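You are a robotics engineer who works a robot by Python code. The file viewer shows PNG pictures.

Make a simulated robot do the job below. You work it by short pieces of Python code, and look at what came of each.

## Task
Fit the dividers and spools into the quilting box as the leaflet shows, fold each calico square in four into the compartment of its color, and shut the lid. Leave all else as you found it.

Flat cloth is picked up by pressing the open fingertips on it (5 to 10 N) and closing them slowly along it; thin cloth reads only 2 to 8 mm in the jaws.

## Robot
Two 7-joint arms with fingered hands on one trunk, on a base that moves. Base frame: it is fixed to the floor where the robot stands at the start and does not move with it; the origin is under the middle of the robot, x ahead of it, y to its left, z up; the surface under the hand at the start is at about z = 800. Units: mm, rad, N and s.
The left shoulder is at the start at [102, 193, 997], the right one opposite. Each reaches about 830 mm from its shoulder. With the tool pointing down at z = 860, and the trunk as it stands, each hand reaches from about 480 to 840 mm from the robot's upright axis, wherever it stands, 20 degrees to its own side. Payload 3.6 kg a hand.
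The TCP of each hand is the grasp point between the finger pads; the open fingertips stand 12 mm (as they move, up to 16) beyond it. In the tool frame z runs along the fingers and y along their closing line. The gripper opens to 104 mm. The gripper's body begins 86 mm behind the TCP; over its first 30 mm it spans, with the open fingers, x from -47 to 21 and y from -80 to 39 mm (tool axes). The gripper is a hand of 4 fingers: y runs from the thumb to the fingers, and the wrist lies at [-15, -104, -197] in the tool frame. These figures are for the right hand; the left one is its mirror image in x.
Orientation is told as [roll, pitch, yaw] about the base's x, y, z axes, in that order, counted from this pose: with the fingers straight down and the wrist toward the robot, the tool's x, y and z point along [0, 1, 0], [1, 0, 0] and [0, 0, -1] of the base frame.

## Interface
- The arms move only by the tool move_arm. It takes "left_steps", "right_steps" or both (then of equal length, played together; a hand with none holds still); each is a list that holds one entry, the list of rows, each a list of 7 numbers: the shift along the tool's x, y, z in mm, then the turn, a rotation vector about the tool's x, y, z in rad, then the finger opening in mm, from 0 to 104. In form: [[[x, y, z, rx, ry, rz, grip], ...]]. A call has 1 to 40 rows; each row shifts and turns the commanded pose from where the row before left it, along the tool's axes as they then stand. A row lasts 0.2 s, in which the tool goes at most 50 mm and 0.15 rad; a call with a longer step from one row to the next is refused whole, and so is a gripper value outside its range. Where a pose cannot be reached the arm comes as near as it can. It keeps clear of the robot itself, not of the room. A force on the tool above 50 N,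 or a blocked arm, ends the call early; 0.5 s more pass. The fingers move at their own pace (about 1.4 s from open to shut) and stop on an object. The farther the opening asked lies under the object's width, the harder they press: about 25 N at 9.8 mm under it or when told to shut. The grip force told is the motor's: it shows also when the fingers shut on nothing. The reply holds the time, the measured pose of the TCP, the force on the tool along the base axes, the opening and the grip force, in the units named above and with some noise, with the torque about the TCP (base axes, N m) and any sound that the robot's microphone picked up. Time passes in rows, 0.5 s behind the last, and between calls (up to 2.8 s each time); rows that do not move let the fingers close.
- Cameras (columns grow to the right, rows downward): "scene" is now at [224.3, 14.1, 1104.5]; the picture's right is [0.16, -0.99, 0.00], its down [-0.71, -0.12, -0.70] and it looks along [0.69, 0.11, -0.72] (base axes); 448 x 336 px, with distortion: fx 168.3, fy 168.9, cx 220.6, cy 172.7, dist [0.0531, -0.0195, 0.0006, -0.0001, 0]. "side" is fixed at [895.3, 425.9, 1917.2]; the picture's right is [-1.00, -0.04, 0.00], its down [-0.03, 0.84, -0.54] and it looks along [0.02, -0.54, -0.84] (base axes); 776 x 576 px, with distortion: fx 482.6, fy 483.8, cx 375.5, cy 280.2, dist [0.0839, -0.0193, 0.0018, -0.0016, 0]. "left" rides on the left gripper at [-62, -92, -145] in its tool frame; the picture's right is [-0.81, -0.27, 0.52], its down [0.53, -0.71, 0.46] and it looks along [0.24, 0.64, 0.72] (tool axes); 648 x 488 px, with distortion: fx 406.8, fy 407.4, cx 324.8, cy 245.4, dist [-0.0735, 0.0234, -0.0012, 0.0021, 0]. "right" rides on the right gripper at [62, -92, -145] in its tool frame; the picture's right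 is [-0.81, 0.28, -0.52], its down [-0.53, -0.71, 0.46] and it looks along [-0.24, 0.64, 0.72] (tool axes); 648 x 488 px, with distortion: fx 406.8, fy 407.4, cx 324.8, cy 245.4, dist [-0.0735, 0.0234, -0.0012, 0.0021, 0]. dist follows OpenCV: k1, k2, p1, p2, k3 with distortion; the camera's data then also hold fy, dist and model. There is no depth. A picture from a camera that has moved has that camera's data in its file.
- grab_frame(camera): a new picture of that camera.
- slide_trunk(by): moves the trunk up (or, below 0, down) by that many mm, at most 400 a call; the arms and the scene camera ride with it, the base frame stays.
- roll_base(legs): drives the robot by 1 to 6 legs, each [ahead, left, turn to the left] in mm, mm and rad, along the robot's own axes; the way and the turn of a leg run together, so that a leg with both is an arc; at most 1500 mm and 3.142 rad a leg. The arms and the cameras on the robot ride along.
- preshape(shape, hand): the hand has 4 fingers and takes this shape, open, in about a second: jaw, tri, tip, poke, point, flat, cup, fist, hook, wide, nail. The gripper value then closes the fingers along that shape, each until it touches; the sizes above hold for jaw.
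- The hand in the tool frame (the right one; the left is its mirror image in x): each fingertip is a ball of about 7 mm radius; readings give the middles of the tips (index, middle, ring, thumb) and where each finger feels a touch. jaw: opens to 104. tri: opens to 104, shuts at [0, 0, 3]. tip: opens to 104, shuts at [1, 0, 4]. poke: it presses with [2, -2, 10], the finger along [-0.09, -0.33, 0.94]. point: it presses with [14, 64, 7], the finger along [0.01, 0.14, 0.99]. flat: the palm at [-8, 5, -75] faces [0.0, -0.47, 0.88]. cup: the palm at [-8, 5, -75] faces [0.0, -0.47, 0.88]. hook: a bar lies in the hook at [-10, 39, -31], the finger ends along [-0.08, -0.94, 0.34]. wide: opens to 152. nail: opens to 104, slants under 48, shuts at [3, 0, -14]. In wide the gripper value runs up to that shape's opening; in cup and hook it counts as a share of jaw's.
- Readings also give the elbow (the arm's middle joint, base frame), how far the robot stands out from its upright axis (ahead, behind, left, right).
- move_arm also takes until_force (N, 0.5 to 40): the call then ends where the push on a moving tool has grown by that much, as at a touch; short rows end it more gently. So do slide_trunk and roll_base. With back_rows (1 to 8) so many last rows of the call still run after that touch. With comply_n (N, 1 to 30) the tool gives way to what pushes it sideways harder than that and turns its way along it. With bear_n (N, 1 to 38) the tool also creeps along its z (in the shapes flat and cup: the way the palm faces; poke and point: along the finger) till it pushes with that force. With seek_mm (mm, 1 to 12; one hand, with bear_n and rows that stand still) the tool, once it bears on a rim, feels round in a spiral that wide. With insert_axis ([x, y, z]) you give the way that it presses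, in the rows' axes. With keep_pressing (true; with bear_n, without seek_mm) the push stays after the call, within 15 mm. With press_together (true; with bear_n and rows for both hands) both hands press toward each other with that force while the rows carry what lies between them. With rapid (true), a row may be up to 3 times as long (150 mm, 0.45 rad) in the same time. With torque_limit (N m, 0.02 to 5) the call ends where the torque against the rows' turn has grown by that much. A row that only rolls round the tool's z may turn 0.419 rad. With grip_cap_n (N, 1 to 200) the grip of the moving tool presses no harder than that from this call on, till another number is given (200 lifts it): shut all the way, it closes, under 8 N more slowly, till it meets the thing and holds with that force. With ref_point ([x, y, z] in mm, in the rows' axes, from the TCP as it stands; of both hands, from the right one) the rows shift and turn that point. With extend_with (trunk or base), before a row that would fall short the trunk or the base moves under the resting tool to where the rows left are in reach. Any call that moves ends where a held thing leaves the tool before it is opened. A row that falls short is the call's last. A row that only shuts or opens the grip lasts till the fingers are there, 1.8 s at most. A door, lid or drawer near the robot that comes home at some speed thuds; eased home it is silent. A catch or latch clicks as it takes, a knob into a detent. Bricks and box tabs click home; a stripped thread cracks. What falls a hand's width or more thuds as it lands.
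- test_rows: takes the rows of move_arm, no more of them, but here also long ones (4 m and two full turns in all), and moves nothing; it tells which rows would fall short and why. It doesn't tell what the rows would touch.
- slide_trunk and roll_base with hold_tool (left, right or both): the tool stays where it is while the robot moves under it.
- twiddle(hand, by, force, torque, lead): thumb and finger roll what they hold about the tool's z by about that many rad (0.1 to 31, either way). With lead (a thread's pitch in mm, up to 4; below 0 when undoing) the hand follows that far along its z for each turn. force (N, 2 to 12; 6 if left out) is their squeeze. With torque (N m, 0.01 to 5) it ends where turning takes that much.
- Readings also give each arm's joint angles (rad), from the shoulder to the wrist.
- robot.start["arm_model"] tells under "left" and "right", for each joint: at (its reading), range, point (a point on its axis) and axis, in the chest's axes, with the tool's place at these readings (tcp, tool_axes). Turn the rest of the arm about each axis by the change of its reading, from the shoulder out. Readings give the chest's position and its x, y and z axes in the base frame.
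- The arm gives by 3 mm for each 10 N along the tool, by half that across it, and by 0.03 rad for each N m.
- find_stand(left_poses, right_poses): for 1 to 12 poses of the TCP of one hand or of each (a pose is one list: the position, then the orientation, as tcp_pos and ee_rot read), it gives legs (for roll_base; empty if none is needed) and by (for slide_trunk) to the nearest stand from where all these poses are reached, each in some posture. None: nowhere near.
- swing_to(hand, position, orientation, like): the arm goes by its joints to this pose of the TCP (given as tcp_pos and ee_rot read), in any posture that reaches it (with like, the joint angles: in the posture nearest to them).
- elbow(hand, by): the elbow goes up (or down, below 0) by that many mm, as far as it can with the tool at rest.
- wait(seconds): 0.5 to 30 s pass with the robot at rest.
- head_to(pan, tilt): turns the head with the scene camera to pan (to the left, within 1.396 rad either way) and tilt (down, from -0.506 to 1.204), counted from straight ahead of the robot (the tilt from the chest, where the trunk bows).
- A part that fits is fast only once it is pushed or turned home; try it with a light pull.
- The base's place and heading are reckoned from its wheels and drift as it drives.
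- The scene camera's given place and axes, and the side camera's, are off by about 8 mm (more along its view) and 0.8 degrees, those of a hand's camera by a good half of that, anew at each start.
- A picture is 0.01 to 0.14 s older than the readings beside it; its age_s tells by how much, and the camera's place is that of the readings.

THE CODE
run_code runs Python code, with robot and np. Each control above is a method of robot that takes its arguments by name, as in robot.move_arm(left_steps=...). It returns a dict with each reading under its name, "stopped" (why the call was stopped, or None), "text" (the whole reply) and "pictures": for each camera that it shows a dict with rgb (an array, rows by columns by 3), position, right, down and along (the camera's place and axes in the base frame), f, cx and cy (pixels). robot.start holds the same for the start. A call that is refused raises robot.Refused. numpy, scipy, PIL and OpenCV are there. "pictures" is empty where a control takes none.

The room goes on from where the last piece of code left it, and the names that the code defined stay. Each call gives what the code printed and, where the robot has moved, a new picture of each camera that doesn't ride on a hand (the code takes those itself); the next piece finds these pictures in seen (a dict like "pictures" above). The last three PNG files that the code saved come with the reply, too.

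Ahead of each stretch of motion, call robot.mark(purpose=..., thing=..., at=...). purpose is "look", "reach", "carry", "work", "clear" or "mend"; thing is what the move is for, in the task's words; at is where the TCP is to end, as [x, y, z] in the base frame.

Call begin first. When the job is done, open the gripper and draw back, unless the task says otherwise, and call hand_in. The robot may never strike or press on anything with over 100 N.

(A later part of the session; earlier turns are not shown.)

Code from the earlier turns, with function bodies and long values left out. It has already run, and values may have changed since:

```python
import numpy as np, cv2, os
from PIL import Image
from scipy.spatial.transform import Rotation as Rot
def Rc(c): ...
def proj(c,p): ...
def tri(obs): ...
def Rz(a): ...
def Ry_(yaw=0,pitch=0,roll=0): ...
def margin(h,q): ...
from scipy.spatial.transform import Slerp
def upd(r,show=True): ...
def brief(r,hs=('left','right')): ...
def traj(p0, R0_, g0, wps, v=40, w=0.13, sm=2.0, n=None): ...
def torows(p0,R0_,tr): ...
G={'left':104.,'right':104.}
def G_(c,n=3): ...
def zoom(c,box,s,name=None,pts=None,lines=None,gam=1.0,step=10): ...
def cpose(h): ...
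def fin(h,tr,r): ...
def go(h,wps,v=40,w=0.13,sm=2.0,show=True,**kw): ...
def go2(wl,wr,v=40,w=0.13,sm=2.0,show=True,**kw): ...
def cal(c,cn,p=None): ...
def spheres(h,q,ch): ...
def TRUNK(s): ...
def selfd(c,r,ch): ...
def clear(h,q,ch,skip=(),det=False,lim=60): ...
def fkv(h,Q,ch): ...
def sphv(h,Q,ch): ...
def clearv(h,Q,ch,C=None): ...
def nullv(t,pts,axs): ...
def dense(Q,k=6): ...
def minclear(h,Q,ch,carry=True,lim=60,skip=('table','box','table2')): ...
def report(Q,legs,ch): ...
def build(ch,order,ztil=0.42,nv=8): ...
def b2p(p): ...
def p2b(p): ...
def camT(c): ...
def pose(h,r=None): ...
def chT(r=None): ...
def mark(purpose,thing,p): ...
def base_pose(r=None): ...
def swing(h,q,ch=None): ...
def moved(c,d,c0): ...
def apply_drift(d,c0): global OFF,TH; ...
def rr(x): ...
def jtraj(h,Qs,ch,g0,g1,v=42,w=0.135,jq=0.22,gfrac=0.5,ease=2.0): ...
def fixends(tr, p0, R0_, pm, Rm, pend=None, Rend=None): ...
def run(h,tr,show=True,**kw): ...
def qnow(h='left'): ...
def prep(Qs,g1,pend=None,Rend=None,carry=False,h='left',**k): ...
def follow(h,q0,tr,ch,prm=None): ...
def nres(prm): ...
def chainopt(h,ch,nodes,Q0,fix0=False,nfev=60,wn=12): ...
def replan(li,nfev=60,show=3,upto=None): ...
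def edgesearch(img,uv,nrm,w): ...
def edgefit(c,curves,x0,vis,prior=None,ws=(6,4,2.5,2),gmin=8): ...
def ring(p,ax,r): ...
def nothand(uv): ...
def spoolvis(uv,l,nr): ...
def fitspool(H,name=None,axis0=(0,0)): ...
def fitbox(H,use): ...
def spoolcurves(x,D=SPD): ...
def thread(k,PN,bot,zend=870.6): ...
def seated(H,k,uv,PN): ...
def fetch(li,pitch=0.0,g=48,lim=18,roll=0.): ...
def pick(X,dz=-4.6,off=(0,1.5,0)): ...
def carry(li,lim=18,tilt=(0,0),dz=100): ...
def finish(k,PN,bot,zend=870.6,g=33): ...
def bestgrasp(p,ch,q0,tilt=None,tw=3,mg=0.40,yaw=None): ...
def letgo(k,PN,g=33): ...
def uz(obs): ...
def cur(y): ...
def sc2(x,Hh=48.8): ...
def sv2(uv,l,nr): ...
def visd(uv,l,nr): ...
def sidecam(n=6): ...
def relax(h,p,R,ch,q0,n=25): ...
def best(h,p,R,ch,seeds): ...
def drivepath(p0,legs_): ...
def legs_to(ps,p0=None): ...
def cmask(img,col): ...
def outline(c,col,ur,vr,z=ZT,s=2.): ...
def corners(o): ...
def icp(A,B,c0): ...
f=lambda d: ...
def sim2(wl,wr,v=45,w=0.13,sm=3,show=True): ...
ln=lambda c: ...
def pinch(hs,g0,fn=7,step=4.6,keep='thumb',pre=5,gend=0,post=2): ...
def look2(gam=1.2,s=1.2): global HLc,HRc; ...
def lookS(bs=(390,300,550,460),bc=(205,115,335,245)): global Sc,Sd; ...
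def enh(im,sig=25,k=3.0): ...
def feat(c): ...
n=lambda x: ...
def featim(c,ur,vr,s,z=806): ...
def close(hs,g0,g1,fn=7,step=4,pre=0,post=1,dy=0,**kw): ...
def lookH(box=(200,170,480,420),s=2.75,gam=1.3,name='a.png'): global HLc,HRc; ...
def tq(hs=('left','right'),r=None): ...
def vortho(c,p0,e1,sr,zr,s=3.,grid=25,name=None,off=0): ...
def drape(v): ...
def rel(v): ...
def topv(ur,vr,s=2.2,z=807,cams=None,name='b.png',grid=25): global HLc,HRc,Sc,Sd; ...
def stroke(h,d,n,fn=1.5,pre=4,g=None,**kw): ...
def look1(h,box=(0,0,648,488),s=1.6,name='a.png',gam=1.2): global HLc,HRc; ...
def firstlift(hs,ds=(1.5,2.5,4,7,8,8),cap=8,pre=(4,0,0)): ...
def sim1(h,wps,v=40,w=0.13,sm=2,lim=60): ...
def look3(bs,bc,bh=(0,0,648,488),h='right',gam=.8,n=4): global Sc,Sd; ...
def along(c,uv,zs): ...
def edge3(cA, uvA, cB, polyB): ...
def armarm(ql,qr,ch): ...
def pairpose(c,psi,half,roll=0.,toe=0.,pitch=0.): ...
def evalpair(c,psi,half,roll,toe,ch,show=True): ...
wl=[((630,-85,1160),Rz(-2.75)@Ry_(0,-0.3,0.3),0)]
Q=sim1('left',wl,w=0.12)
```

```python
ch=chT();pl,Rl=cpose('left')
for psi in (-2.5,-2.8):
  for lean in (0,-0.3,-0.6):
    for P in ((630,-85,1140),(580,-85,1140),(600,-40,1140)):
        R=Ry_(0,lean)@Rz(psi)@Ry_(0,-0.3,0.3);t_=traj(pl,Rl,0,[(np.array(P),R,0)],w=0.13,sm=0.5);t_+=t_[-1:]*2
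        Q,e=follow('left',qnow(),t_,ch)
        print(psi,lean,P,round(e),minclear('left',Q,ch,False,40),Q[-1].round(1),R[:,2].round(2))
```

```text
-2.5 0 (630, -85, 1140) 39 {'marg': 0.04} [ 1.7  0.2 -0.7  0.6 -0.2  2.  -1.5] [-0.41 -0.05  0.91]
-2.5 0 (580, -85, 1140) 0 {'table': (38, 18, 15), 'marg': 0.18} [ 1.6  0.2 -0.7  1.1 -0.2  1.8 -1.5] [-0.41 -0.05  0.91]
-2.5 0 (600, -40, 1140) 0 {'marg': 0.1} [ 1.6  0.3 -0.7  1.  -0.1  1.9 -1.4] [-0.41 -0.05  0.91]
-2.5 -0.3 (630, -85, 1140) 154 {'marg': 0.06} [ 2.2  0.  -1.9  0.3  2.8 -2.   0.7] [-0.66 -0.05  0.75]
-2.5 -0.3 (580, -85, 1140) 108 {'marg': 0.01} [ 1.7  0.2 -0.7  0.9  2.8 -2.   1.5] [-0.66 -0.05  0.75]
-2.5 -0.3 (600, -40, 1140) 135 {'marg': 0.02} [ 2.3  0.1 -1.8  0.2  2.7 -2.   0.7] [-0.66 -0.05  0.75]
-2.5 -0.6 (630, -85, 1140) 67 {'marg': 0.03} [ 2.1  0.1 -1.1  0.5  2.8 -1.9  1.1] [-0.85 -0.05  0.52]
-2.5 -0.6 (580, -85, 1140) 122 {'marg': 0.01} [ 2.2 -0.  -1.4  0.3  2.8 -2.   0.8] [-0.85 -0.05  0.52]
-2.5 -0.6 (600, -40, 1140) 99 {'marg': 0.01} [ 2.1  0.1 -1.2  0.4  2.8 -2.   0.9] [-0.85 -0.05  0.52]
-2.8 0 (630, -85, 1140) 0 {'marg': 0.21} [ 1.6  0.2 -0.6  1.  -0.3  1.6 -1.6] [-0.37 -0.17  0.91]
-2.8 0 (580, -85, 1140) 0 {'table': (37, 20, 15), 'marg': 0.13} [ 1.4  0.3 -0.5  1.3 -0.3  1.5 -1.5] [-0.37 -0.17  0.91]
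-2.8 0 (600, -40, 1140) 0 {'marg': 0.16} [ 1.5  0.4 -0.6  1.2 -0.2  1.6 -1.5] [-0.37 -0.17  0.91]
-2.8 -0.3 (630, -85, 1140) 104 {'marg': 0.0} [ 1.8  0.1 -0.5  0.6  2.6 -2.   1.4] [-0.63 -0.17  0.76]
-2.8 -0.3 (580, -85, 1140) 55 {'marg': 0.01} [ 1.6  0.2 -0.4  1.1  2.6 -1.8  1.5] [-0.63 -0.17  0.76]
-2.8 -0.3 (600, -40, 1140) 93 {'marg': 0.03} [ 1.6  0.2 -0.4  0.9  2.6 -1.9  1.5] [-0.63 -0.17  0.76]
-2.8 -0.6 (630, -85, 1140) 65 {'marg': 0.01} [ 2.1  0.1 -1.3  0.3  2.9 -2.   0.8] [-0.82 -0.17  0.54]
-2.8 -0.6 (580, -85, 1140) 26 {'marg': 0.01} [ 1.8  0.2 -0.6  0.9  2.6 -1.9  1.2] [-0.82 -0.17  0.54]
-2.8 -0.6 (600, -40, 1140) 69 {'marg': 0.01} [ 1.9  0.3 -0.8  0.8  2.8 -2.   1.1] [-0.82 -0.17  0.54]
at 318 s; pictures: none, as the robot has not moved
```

```python
RY=lambda a:Rot.from_euler('y',a).as_matrix();RX=lambda a:Rot.from_euler('x',a).as_matrix()
for psi in (-2.5,-2.8):
  for lean in (0,-0.3,-0.6):
    for P in ((630,-85,1140),(580,-85,1140),(600,-40,1140)):
        R=RY(lean)@Rz(psi)@Ry_(0,-0.3,0.3);t_=traj(pl,Rl,0,[(np.array(P),R,0)],w=0.13,sm=0.5);t_+=t_[-1:]*2
        Q,e=follow('left',qnow(),t_,ch)
        print(psi,lean,P,round(e),minclear('left',Q,ch,False,40),Q[-1].round(1),R[:,2].round(2))
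```

```text
-2.5 0 (630, -85, 1140) 0 {'marg': 0.01} [ 2.4  0.2 -1.3  0.6  2.5 -2.  -1.7] [-0.05 -0.41 -0.91]
-2.5 0 (580, -85, 1140) 0 {'marg': 0.1} [ 2.3  0.4 -1.   1.1  2.4 -1.9 -1.4] [-0.05 -0.41 -0.91]
-2.5 0 (600, -40, 1140) 0 {'marg': 0.02} [ 2.4  0.4 -1.2  0.9  2.5 -1.9 -1.5] [-0.05 -0.41 -0.91]
-2.5 -0.3 (630, -85, 1140) 0 {'marg': 0.12} [ 2.4  0.4 -1.1  1.   2.3 -1.8 -1.7] [ 0.22 -0.41 -0.89]
-2.5 -0.3 (580, -85, 1140) 0 {'marg': 0.19} [ 2.3  0.5 -0.9  1.3  2.3 -1.8 -1.5] [ 0.22 -0.41 -0.89]
-2.5 -0.3 (600, -40, 1140) 0 {'marg': 0.13} [ 2.3  0.5 -1.   1.2  2.3 -1.8 -1.6] [ 0.22 -0.41 -0.89]
-2.5 -0.6 (630, -85, 1140) 0 {'marg': 0.25} [ 2.3  0.5 -0.9  1.3  2.  -1.7 -1.7] [ 0.47 -0.41 -0.78]
-2.5 -0.6 (580, -85, 1140) 0 {'marg': 0.28} [ 2.2  0.5 -0.8  1.6  2.1 -1.7 -1.5] [ 0.47 -0.41 -0.78]
-2.5 -0.6 (600, -40, 1140) 0 {'marg': 0.24} [ 2.3  0.6 -0.9  1.5  2.1 -1.7 -1.7] [ 0.47 -0.41 -0.78]
-2.8 0 (630, -85, 1140) 31 {'marg': 0.0} [ 2.5  0.2 -1.7  0.7  2.9 -2.  -1.9] [-0.17 -0.37 -0.91]
-2.8 0 (580, -85, 1140) 8 {'marg': 0.02} [ 2.5  0.3 -1.5  0.9  2.8 -2.  -1.8] [-0.17 -0.37 -0.91]
-2.8 0 (600, -40, 1140) 21 {'marg': 0.0} [ 2.5  0.4 -1.6  0.9  2.8 -2.  -1.9] [-0.17 -0.37 -0.91]
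-2.8 -0.3 (630, -85, 1140) 4 {'marg': 0.02} [ 2.6  0.2 -1.6  0.7  2.7 -2.  -2.1] [ 0.11 -0.37 -0.92]
-2.8 -0.3 (580, -85, 1140) 0 {'marg': 0.04} [ 2.5  0.4 -1.3  1.1  2.5 -1.9 -1.8] [ 0.11 -0.37 -0.92]
-2.8 -0.3 (600, -40, 1140) 0 {'marg': 0.02} [ 2.6  0.4 -1.5  1.   2.6 -2.  -2. ] [ 0.11 -0.37 -0.92]
-2.8 -0.6 (630, -85, 1140) 0 {'marg': 0.13} [ 2.5  0.4 -1.3  1.1  2.3 -1.8 -2. ] [ 0.38 -0.37 -0.85]
-2.8 -0.6 (580, -85, 1140) 0 {'marg': 0.18} [ 2.5  0.5 -1.2  1.4  2.3 -1.8 -1.8] [ 0.38 -0.37 -0.85]
-2.8 -0.6 (600, -40, 1140) 0 {'marg': 0.13} [ 2.5  0.6 -1.3  1.3  2.3 -1.8 -2. ] [ 0.38 -0.37 -0.85]
at 318 s; pictures: none, as the robot has not moved
```

```python
wl=[((600,-75,1150),RY(-0.5)@Rz(-2.7)@Ry_(0,-0.3,0.3),0)]
Q=sim1('left',wl,w=0.12)
mark('mend','yellow calico square',(600,-75,1150))
r=go('left',wl,w=0.12)
```

```text
left 15 rows {'marg': 0.16} err 0.1 [ 2.43  0.45 -1.13  1.21  2.27 -1.83 -1.79] arm-arm 238 | every row is in reach
t 321.3 stopped: None
  left [ 600.   -73.9 1148.4] [ 0.508  0.151 -2.712] F [ 0.2 -0.4  0.2] M [ 0.02 -0.01  0.  ] w 0.1 gf 9.2 q [ 2.34  0.4  -0.95  1.21  2.15 -1.91 -1.73]
  | left joints allow a turn about the tool's z of: [1.222, -4.538]
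  | stops so far: 1
at 321 s; pictures: scene, side
```

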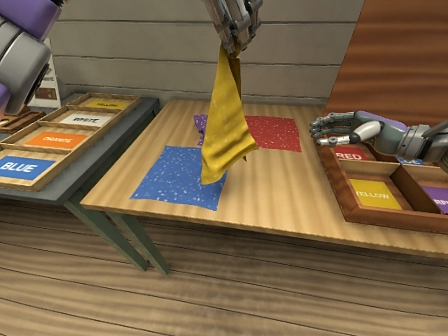

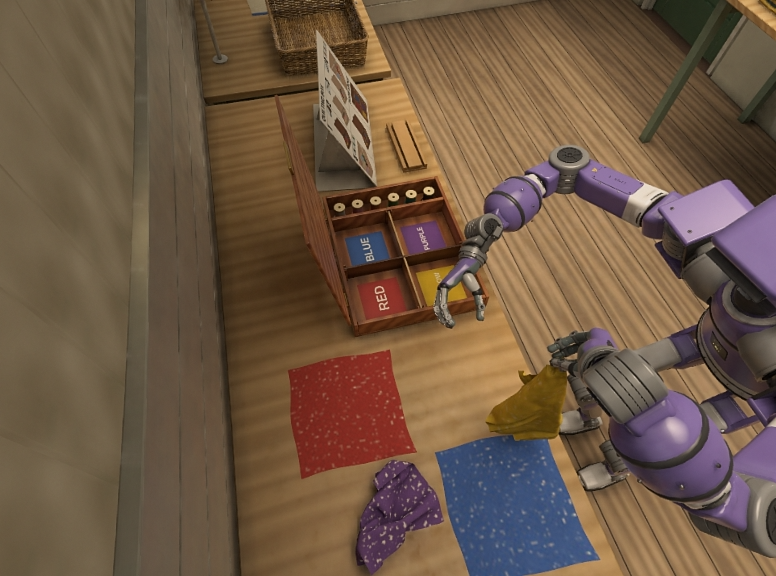

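```python
look2();look3((440,290,600,450),(180,10,370,200),h=None,gam=.7)
```

```text
at 322 s; pictures: a.png, b.png
```

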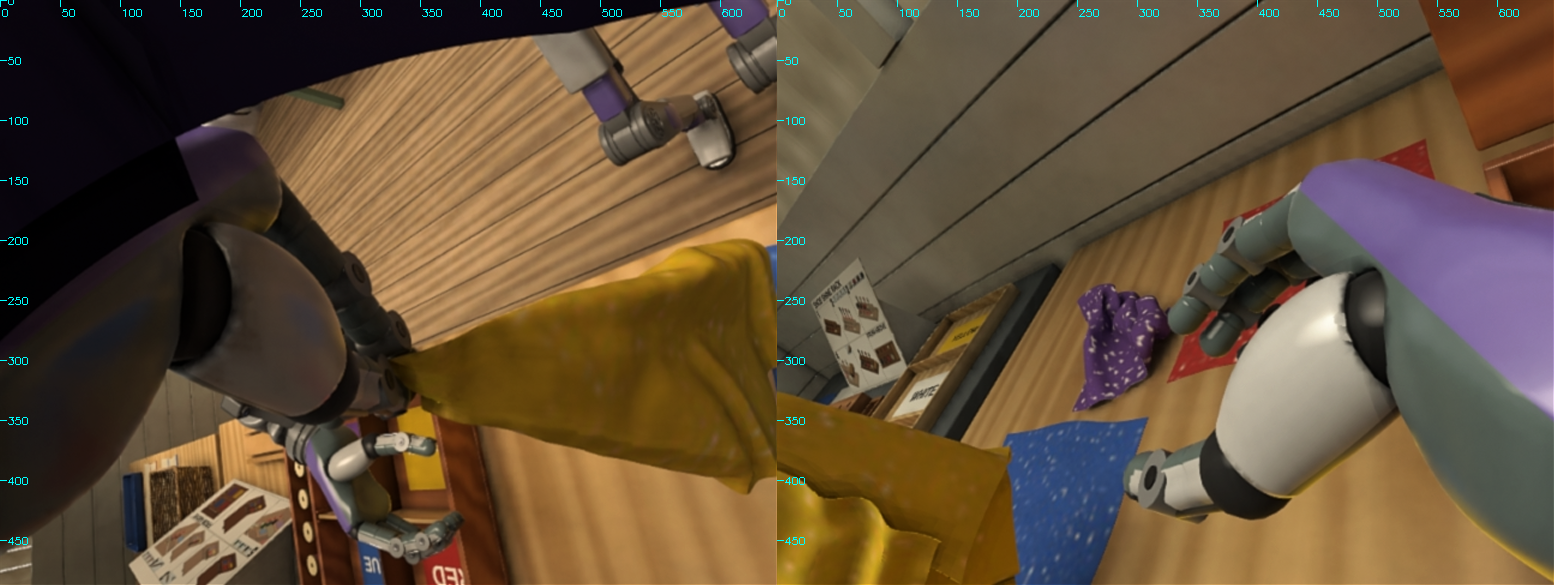

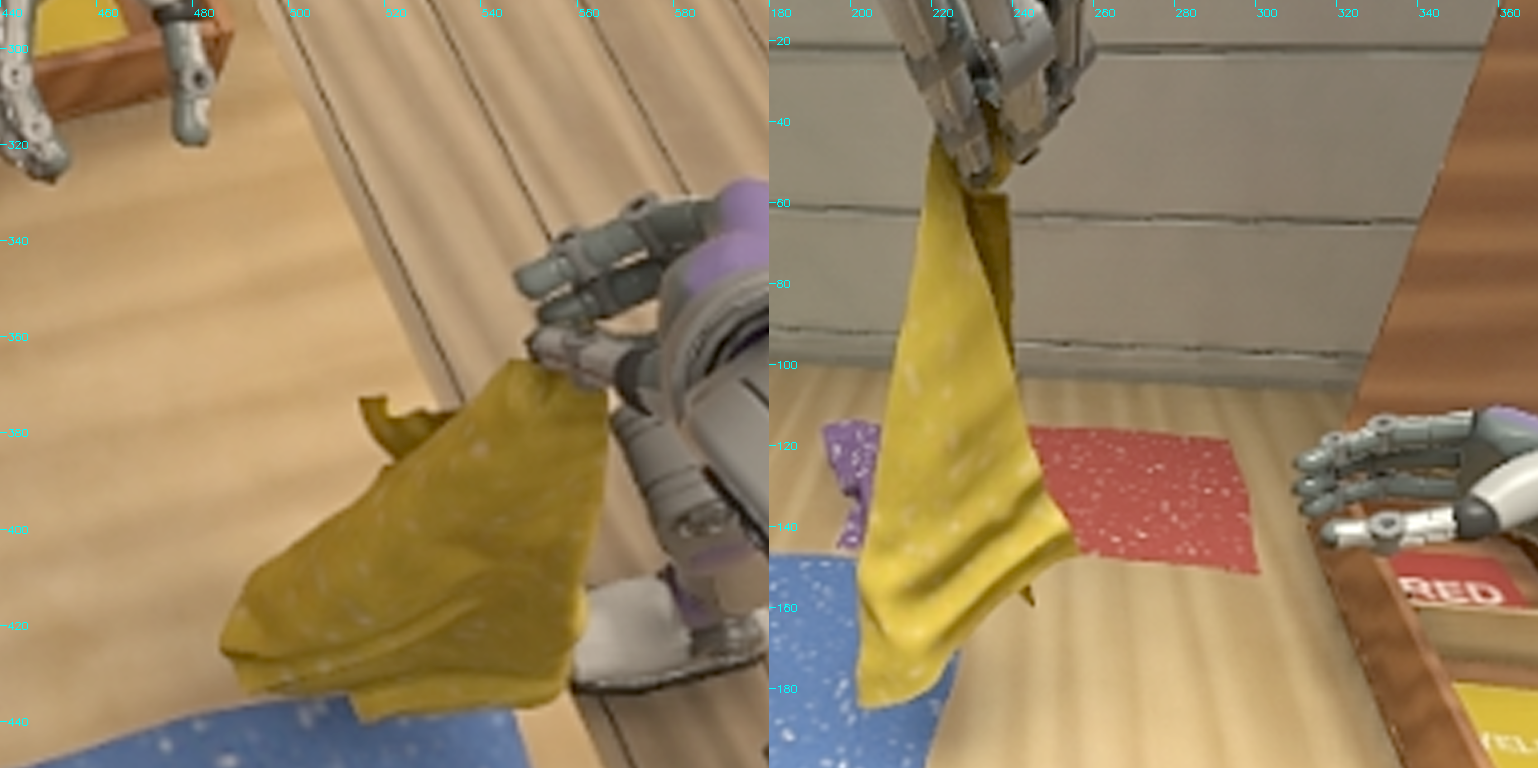

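```python
Sd=sidecam(10);Sc=cal(G_('scene',10),'scene');HLc=cal(G_('left',3),'left');HRc=cal(G_('right',3),'right')
a=zoom(Sd,(505,360,545,400),12,gam=.6,step=10);b=zoom(Sc,(228,122,268,162),12,gam=.7,step=10)
c_=zoom(HLc,(548,330,648,430),4.8,gam=.6,step=20);d=zoom(HRc,(40,368,200,488),4,gam=.6,step=20)
im=np.concatenate([a,b,c_,d],1);Image.fromarray(im[:,:1440]).save('a.png');Image.fromarray(d).save('b.png')
F1,rs=tri([(Sc,[(256.5,146)]),(Sd,[(515,373)]),(HRc,[(135,447)])]);print(F1.round(0),rs,proj(HLc,F1[None]).round(0),np.linalg.norm(F1-pose('left')[0]))
N2,rs=tri([(Sc,[(245,159.5)]),(HRc,[(194,375)])]);print(N2.round(0),rs,proj(Sd,N2[None]).round(0))
```

```text
[ 609. -136.  968.] [0.7 1.8 1.7] [[464. 323.]] 190.69446495102665
[ 657. -111.  920.] [26.5 26.5] [[492. 398.]]
at 322 s; pictures: a.png, b.png
```

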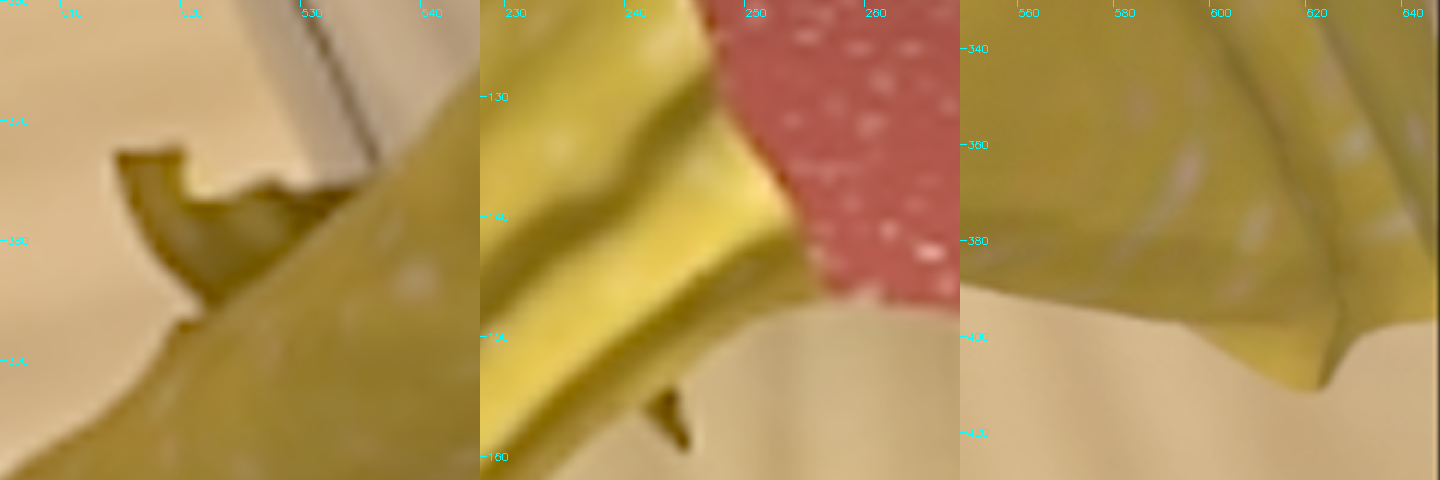

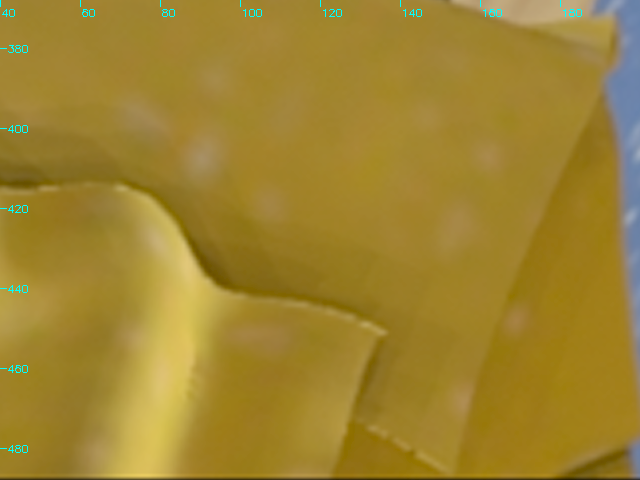

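```python
Rg=Ry_(0,0,1.2);Pg=np.array([606,-121,976.])
wr=[(Pg-Rg[:,2]*60,Rg,42),(Pg,None,40,18)]
Q=sim1('right',wr,v=35,sm=2)
mark('mend','yellow calico square',Pg)
r=go('right',wr,v=35,sm=2)
look3((480,320,580,420),(200,100,320,200),(150,150,520,480),h='right',gam=.7)
```

```text
right 9 rows {'marg': 0.27} err 0.1 [ 1.84  1.02 -1.38  2.18 -2.38  0.4  -1.14] arm-arm 135 | every row is in reach
t 324.4 stopped: None
  right [ 603.9 -120.4  976.8] [ 1.205  0.002 -0.004] F [-0.1 -0.2  0.7] M [0.02 0.   0.  ] w 41.2 gf 0.1 q [ 1.84  1.02 -1.39  2.19 -2.42  0.4  -1.09]
  | right joints allow a turn about the tool's z of: [6.283, -2.618]
  | stops so far: 1
at 324 s; pictures: scene, side, b.png, a.png
```

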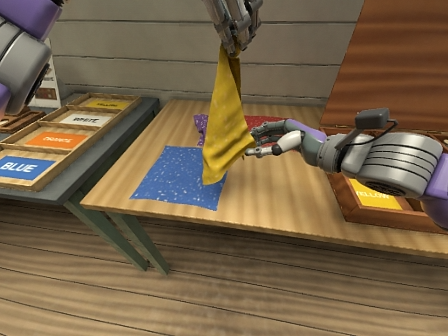

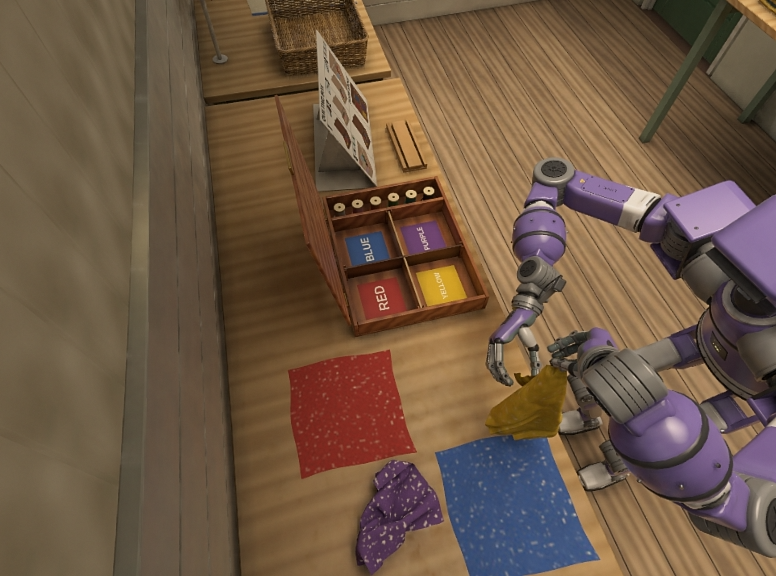

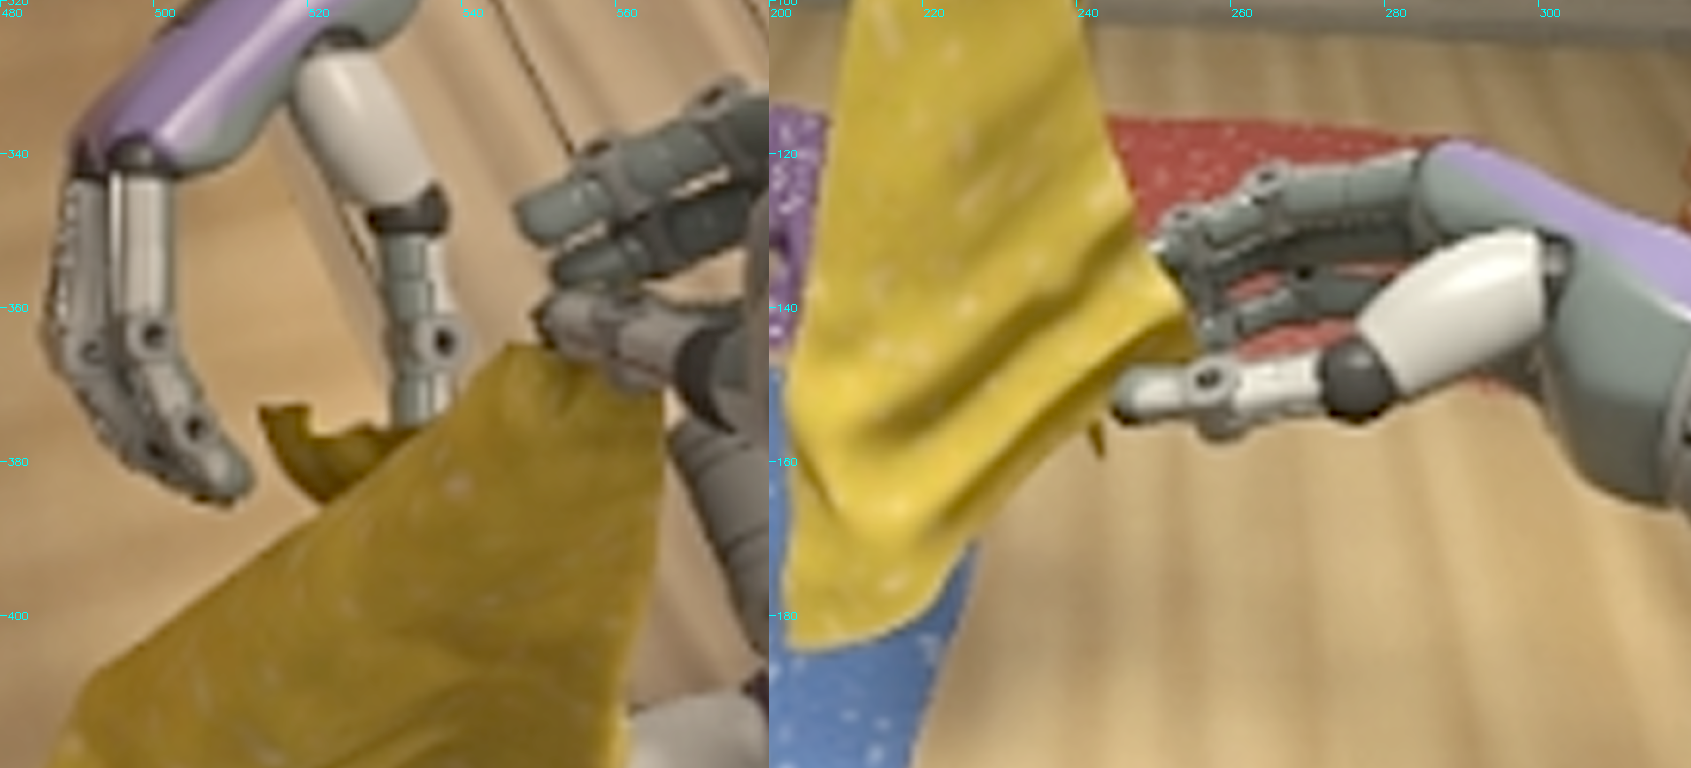

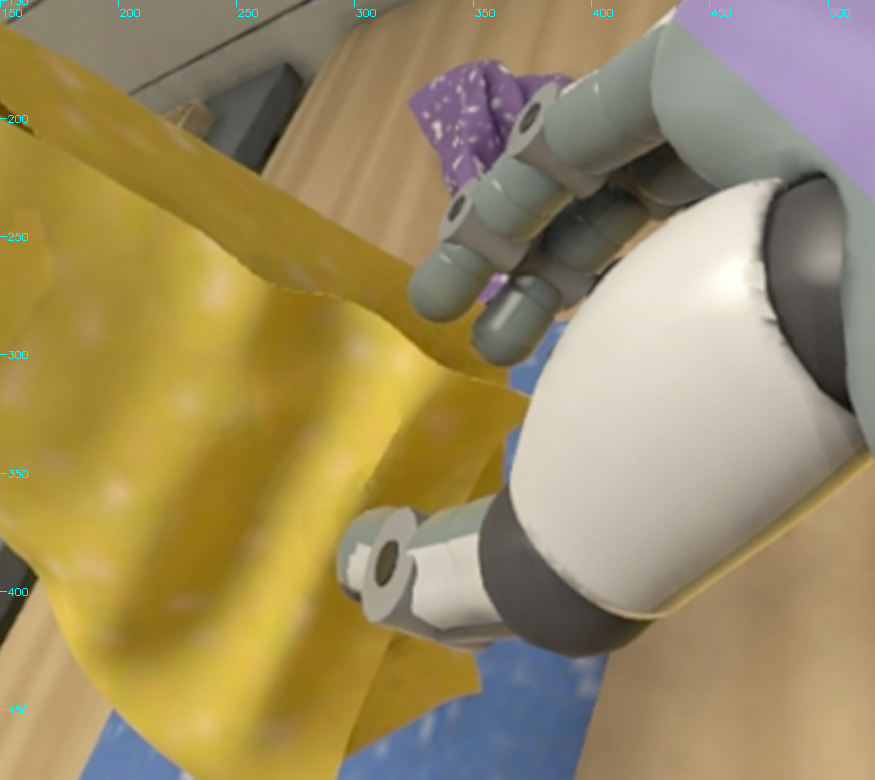

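```python
rows=[[0,0,0,0,0,0,g] for g in (31,22,14,7,0,0)]
r=robot.move_arm(right_steps=[rows],grip_cap_n=9);upd(r,False);brief(r,('right',));G['right']=0;print(r['right_fingertips'])
look3((480,320,580,420),(200,100,320,200),(150,150,520,480),h='right',gam=.7)
def arcpair(pl0,Rl0,pr0,Rr0,pl1,Rl1s,pr1,Rr1,n=8):
    sl=Slerp(np.linspace(0,1,len(Rl1s)+1),Rot.from_matrix(np.array([Rl0]+Rl1s)));sr=Slerp([0,1],Rot.from_matrix(np.array([Rr0,Rr1])))
    d0,d1=pr0-pl0,pr1-pl1;L0,L1=np.linalg.norm(d0),np.linalg.norm(d1);rv=np.cross(d0,d1);rv*=np.arccos(d0@d1/L0/L1)/np.linalg.norm(rv)
    wl,wr=[],[]
    for f in np.linspace(0,1,n+1)[1:]:
        pl=pl0+(pl1-pl0)*f;d=Rot.from_rotvec(rv*f).apply(d0/L0)*(L0+(L1-L0)*f-14*np.sin(np.pi*f))
        wl.append((pl,sl([f]).as_matrix()[0],0));wr.append((pl+d,sr([f]).as_matrix()[0],0))
    return wl,wr
def runpair(wl,wr,dry=False,**kw):
    # equal-timed waypoint lists, smoothed; one row per entry after resampling
    ch=chT();o={};rows={};trs={}
    for h,wp in (('left',wl),('right',wr)):
        p,R=cpose(h);rows[h]=torows(p,R,wp);trs[h]=wp;o[h],e=follow(h,qnow(h),wp,ch)
        print(h,len(wp),minclear(h,o[h],ch,False,50),'err',round(e,1),o[h][-1].round(2),'max step',np.round(np.max([np.linalg.norm(x[:3]) for x in rows[h]]),1),np.round(np.max([np.linalg.norm(x[3:6]) for x in rows[h]]),3))
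    print('arm-arm',armarm(o['left'],o['right'],ch),[l for l in robot.test_rows(left_steps=[rows['left'][:40]],right_steps=[rows['right'][:40]])['text'].split('\n') if 'fingertips' not in l])
    if dry: return o
    for i in range(0,len(wl),40):
        r=robot.move_arm(left_steps=[rows['left'][i:i+40]],right_steps=[rows['right'][i:i+40]],**kw);upd(r,False)
        if r['stopped']: break
    fin('left',wl,r);fin('right',wr,r);brief(r);return r
def ease(wps,p0,R0_,N,sm=2.0):
    # waypoints at equal time steps -> N smooth rows
    K=len(wps);P=np.array([p0]+[w[0] for w in wps]);sl=Slerp(np.arange(K+1),Rot.from_matrix(np.array([R0_]+[w[1] for w in wps])));out=[]
    for k in range(1,N+1):
        tt=np.clip(k-np.linspace(0,sm,15),0,N-sm)/(N-sm)*K
        out.append((np.array([np.interp(tt,np.arange(K+1),P[:,i]).mean() for i in range(3)]),sl(tt).mean().as_matrix(),wps[-1][2]))
    return out
pl0,Rl0=cpose('left');pr0,Rr0=cpose('right');print(np.linalg.norm(pl0-pr0))
wl,wr=arcpair(pl0,Rl0,pr0,Rr0,np.array([690,-105,1090.]),[Rz(-1.35)@Ry_(0,-0.3,0.1),Ry_(0,-0.15,-0.2)],np.array([690,-290,1090.]),Ry_(0,-0.15,0.2))
tl,tr_=ease(wl,pl0,Rl0,23),ease(wr,pr0,Rr0,23);o=runpair(tl,tr_,dry=True)
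```

```text
t 328.7 stopped: None
  right [ 604.  -120.7  976.7] [ 1.203  0.002 -0.004] F [-0.6  0.4  0.5] M [ 0.03 -0.01  0.  ] w 7.2 gf 9.4 q [ 1.84  1.02 -1.39  2.19 -2.42  0.4  -1.09]
  | right joints allow a turn about the tool's z of: [6.283, -2.618]
  | stops so far: 1
[[5.6, 9.4, 2.8], [-11.9, 10.0, 3.7], [-27.9, 6.1, 0.3], [1.1, -4.8, 1.1]]
180.0777609811939
left 23 {'marg': 0.15} err 0.1 [ 2.6   0.52 -1.58  1.7   1.29 -1.29  1.33] max step 5.3 0.138
right 23 {'marg': 0.34} err 0.0 [ 2.59  0.93 -1.57  1.78 -1.74  1.2  -2.18] max step 12.2 0.048
arm-arm (65, 7, 7) ['every row is in reach']
at 331 s; pictures: scene, side, b.png, a.png
```

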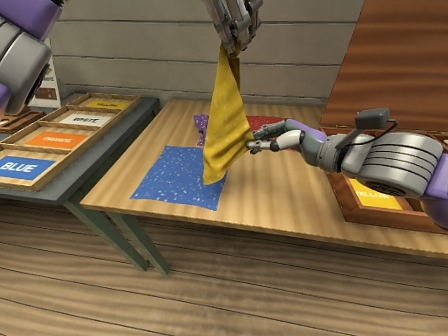

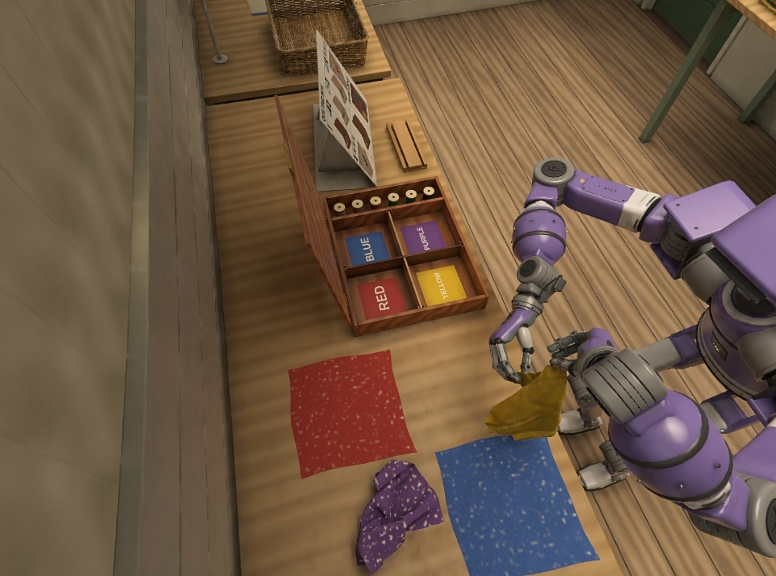

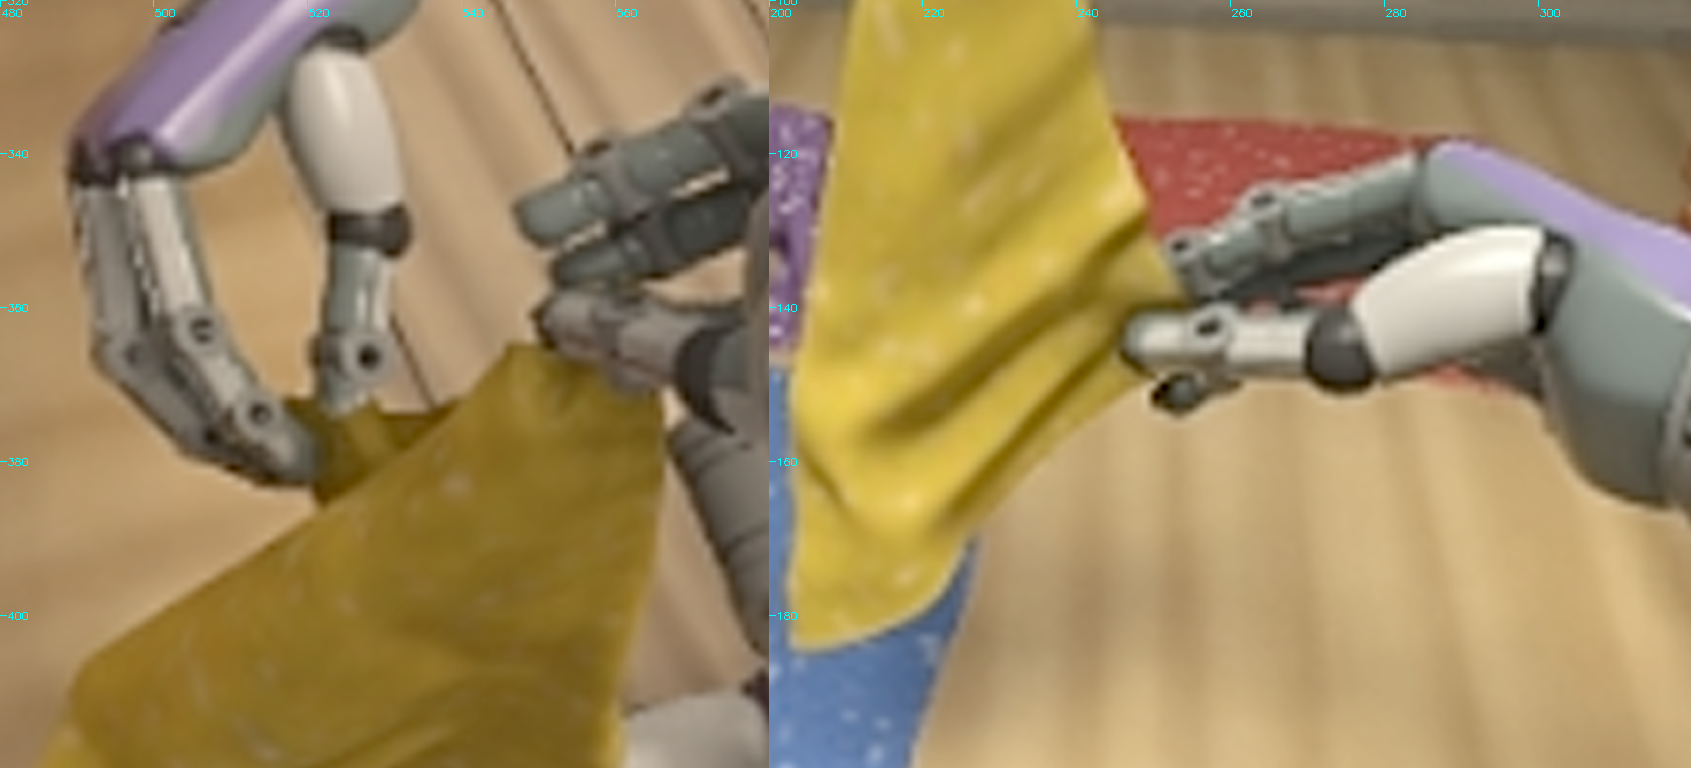

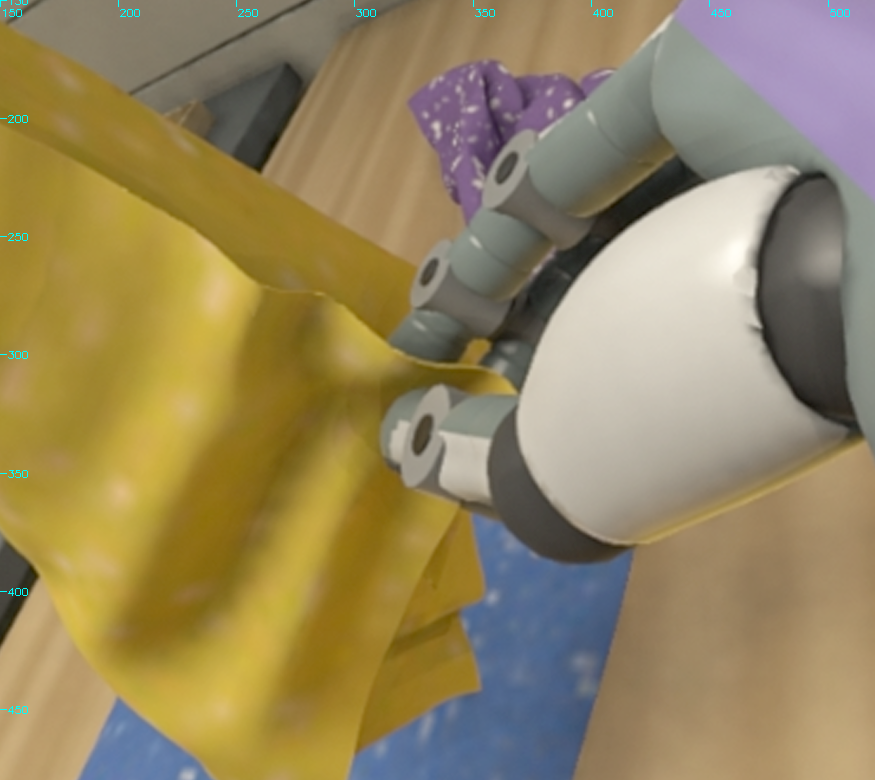

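```python
mark('mend','yellow calico square',(690,-105,1090))
r=runpair(tl,tr_)
```

```text
left 23 {'marg': 0.15} err 0.1 [ 2.6   0.52 -1.58  1.7   1.29 -1.29  1.33] max step 5.3 0.138
right 23 {'marg': 0.34} err 0.0 [ 2.59  0.93 -1.57  1.78 -1.74  1.2  -2.18] max step 12.2 0.048
arm-arm (65, 7, 7) ['every row is in reach']
t 335.7 stopped: None
  left [ 691.  -103.4 1086.5] [-0.202 -0.149  0.009] F [ 0.7  0.3 -0.7] M [-0.02 -0.   -0.01] w 0.1 gf 9.1 q [ 2.49  0.52 -1.45  1.71  1.21 -1.37  1.3 ]
  right [ 689.7 -290.9 1088.2] [ 0.207 -0.143 -0.007] F [0.6 0.1 0.5] M [ 0.   -0.02  0.01] w 7.1 gf 9.1 q [ 2.63  0.93 -1.63  1.78 -1.72  1.18 -2.16]
  | left joints allow a turn about the tool's z of: [2.269, -1.745]
  | right joints allow a turn about the tool's z of: [2.269, -0.524]
  | stops so far: 1
at 336 s; pictures: scene, side
```

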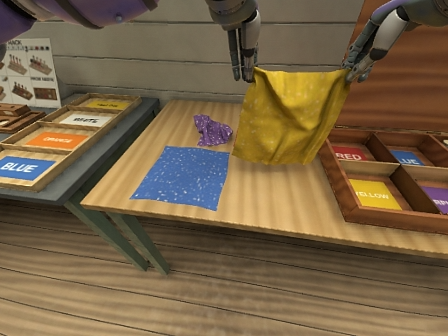

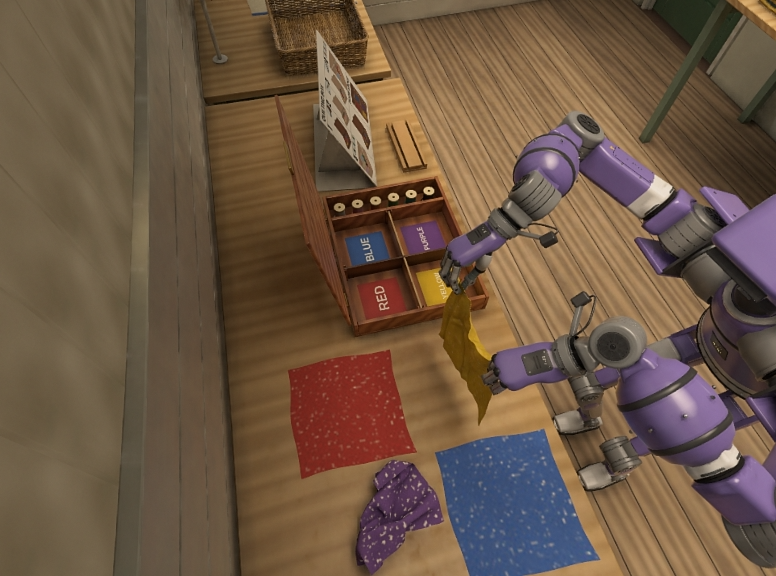

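```python
look2();look3((410,260,590,440),(190,20,370,200),h=None,gam=.7)
```

```text
at 340 s; pictures: a.png, b.png
```

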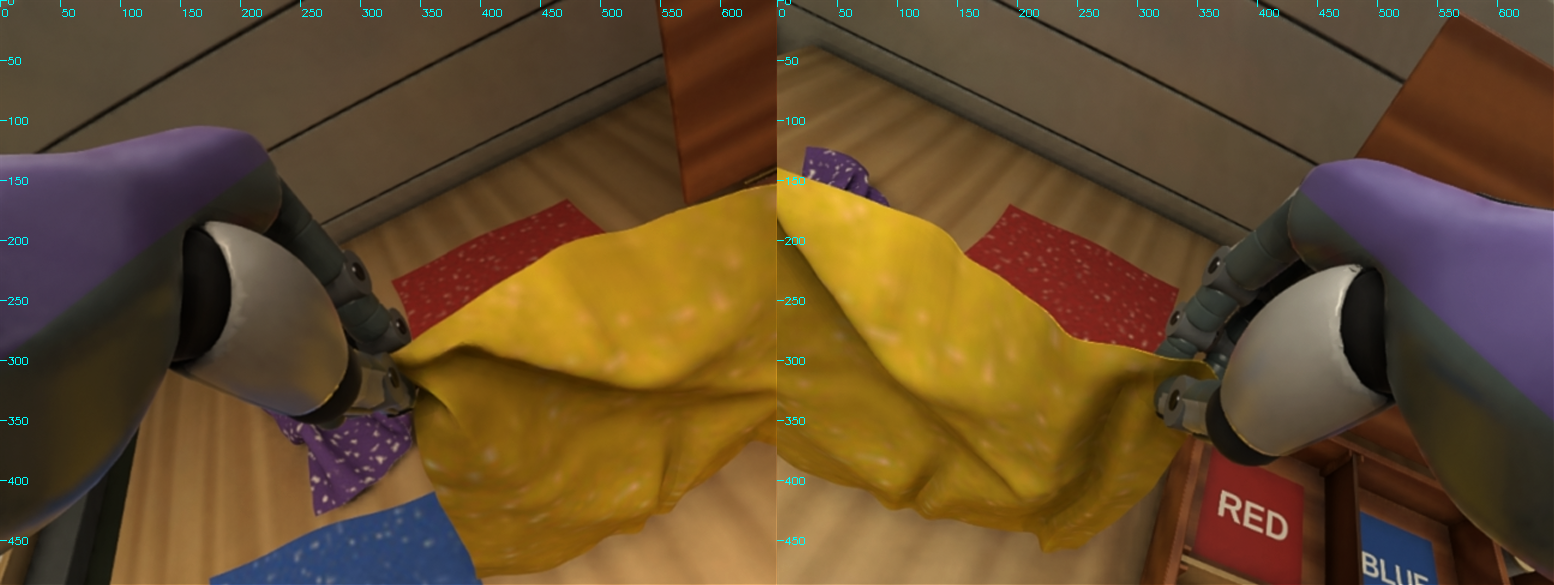

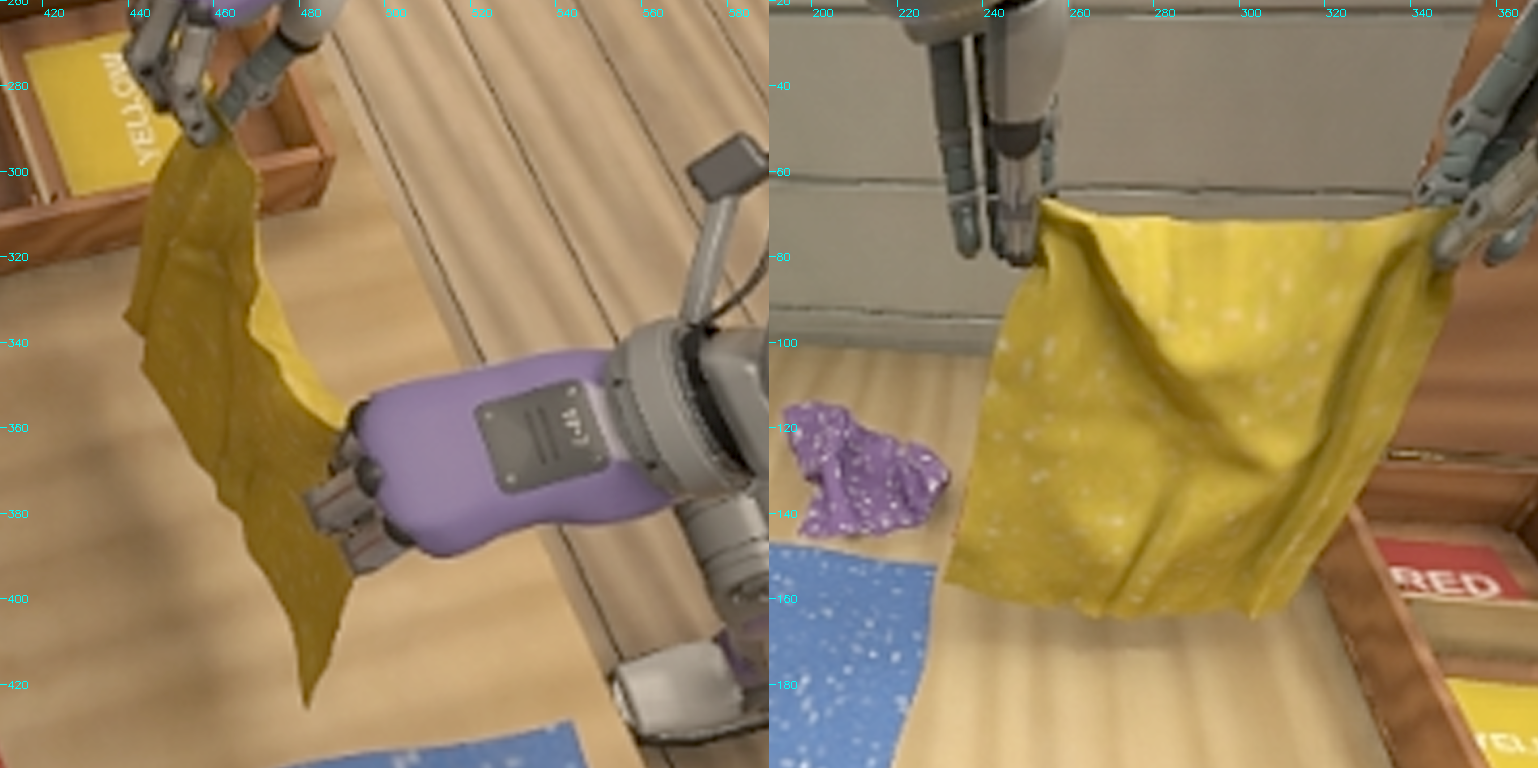

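```python
vl,vr_=-96,-298
def dr(v,sg): return [((640,v,1075),Ry_(0,0,0.12*sg),0,22),((565,v,1058),Ry_(0,0.15,0.1*sg),0,22),((578,v,1038),None,0,14),((730,v,912),Ry_(0,0,0.1*sg),0,18)]
wl,wr=dr(vl,-1),dr(vr_,1);o=sim2(wl,wr,sm=2.5)
```

```text
left 22 rows {'self': (46, 7, 11), 'marg': 0.4} err 0.0 [ 2.24  0.44 -1.63  1.55  1.08 -1.21  1.25]
right 22 rows {'marg': 0.36} err 0.0 [ 2.25  0.83 -1.64  1.64 -1.95  1.07 -2.19]
arm-arm 52 ['every row is in reach', 'left fingertips at the last pose, as now bent (base frame): [[719.0, 91.0, 906.0], [714.0, 108.0, 904.0], [706.0, 124.0, 906.0], [709.0, 97.0, 906.0]]', 'right fingertips at the last pose, as now bent (base frame): [[777.0, -91.0, 908.0], [781.0, -108.0, 908.0], [783.0, -125.0, 908.0], [766.0, -101.0, 910.0]]']
at 342 s; pictures: scene, side
```

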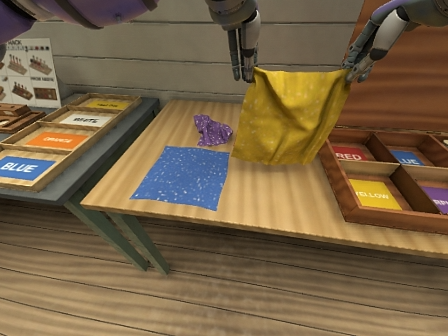

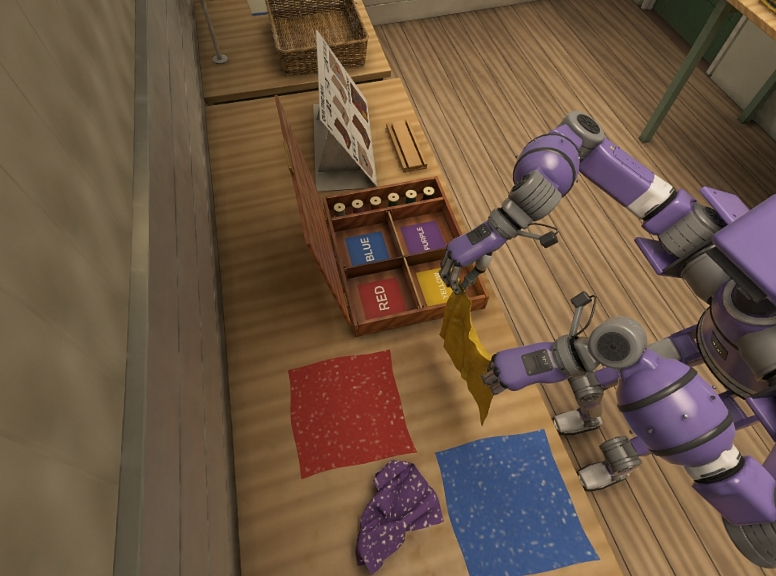

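```python
vl,vr_=-102,-304
wl,wr=dr(vl,-1),dr(vr_,1)
mark('work','yellow calico square',(730,vl,912))
r=go2(wl,wr,sm=2.5)
look2();topv((500,780),(-370,-40),2.2)
```

```text
t 347.4 stopped: None
  left [730.6 -99.5 909.6] [-0.103  0.001  0.005] F [-0.3 -0.4 -0.2] M [-0.02 -0.05  0.01] w 0.1 gf 8.6 q [ 2.24  0.43 -1.63  1.55  1.07 -1.21  1.27]
  right [ 727.8 -303.9  909. ] [ 0.109  0.007 -0.008] F [-0.1 -1.  -0.8] M [ 0.01 -0.02 -0.02] w 7.1 gf 9.1 q [ 2.27  0.85 -1.67  1.65 -1.93  1.05 -2.19]
  | left joints allow a turn about the tool's z of: [1.745, -1.571]
  | right joints allow a turn about the tool's z of: [2.094, -0.524]
  | stops so far: 1
at 349 s; pictures: scene, side, a.png, b.png
```

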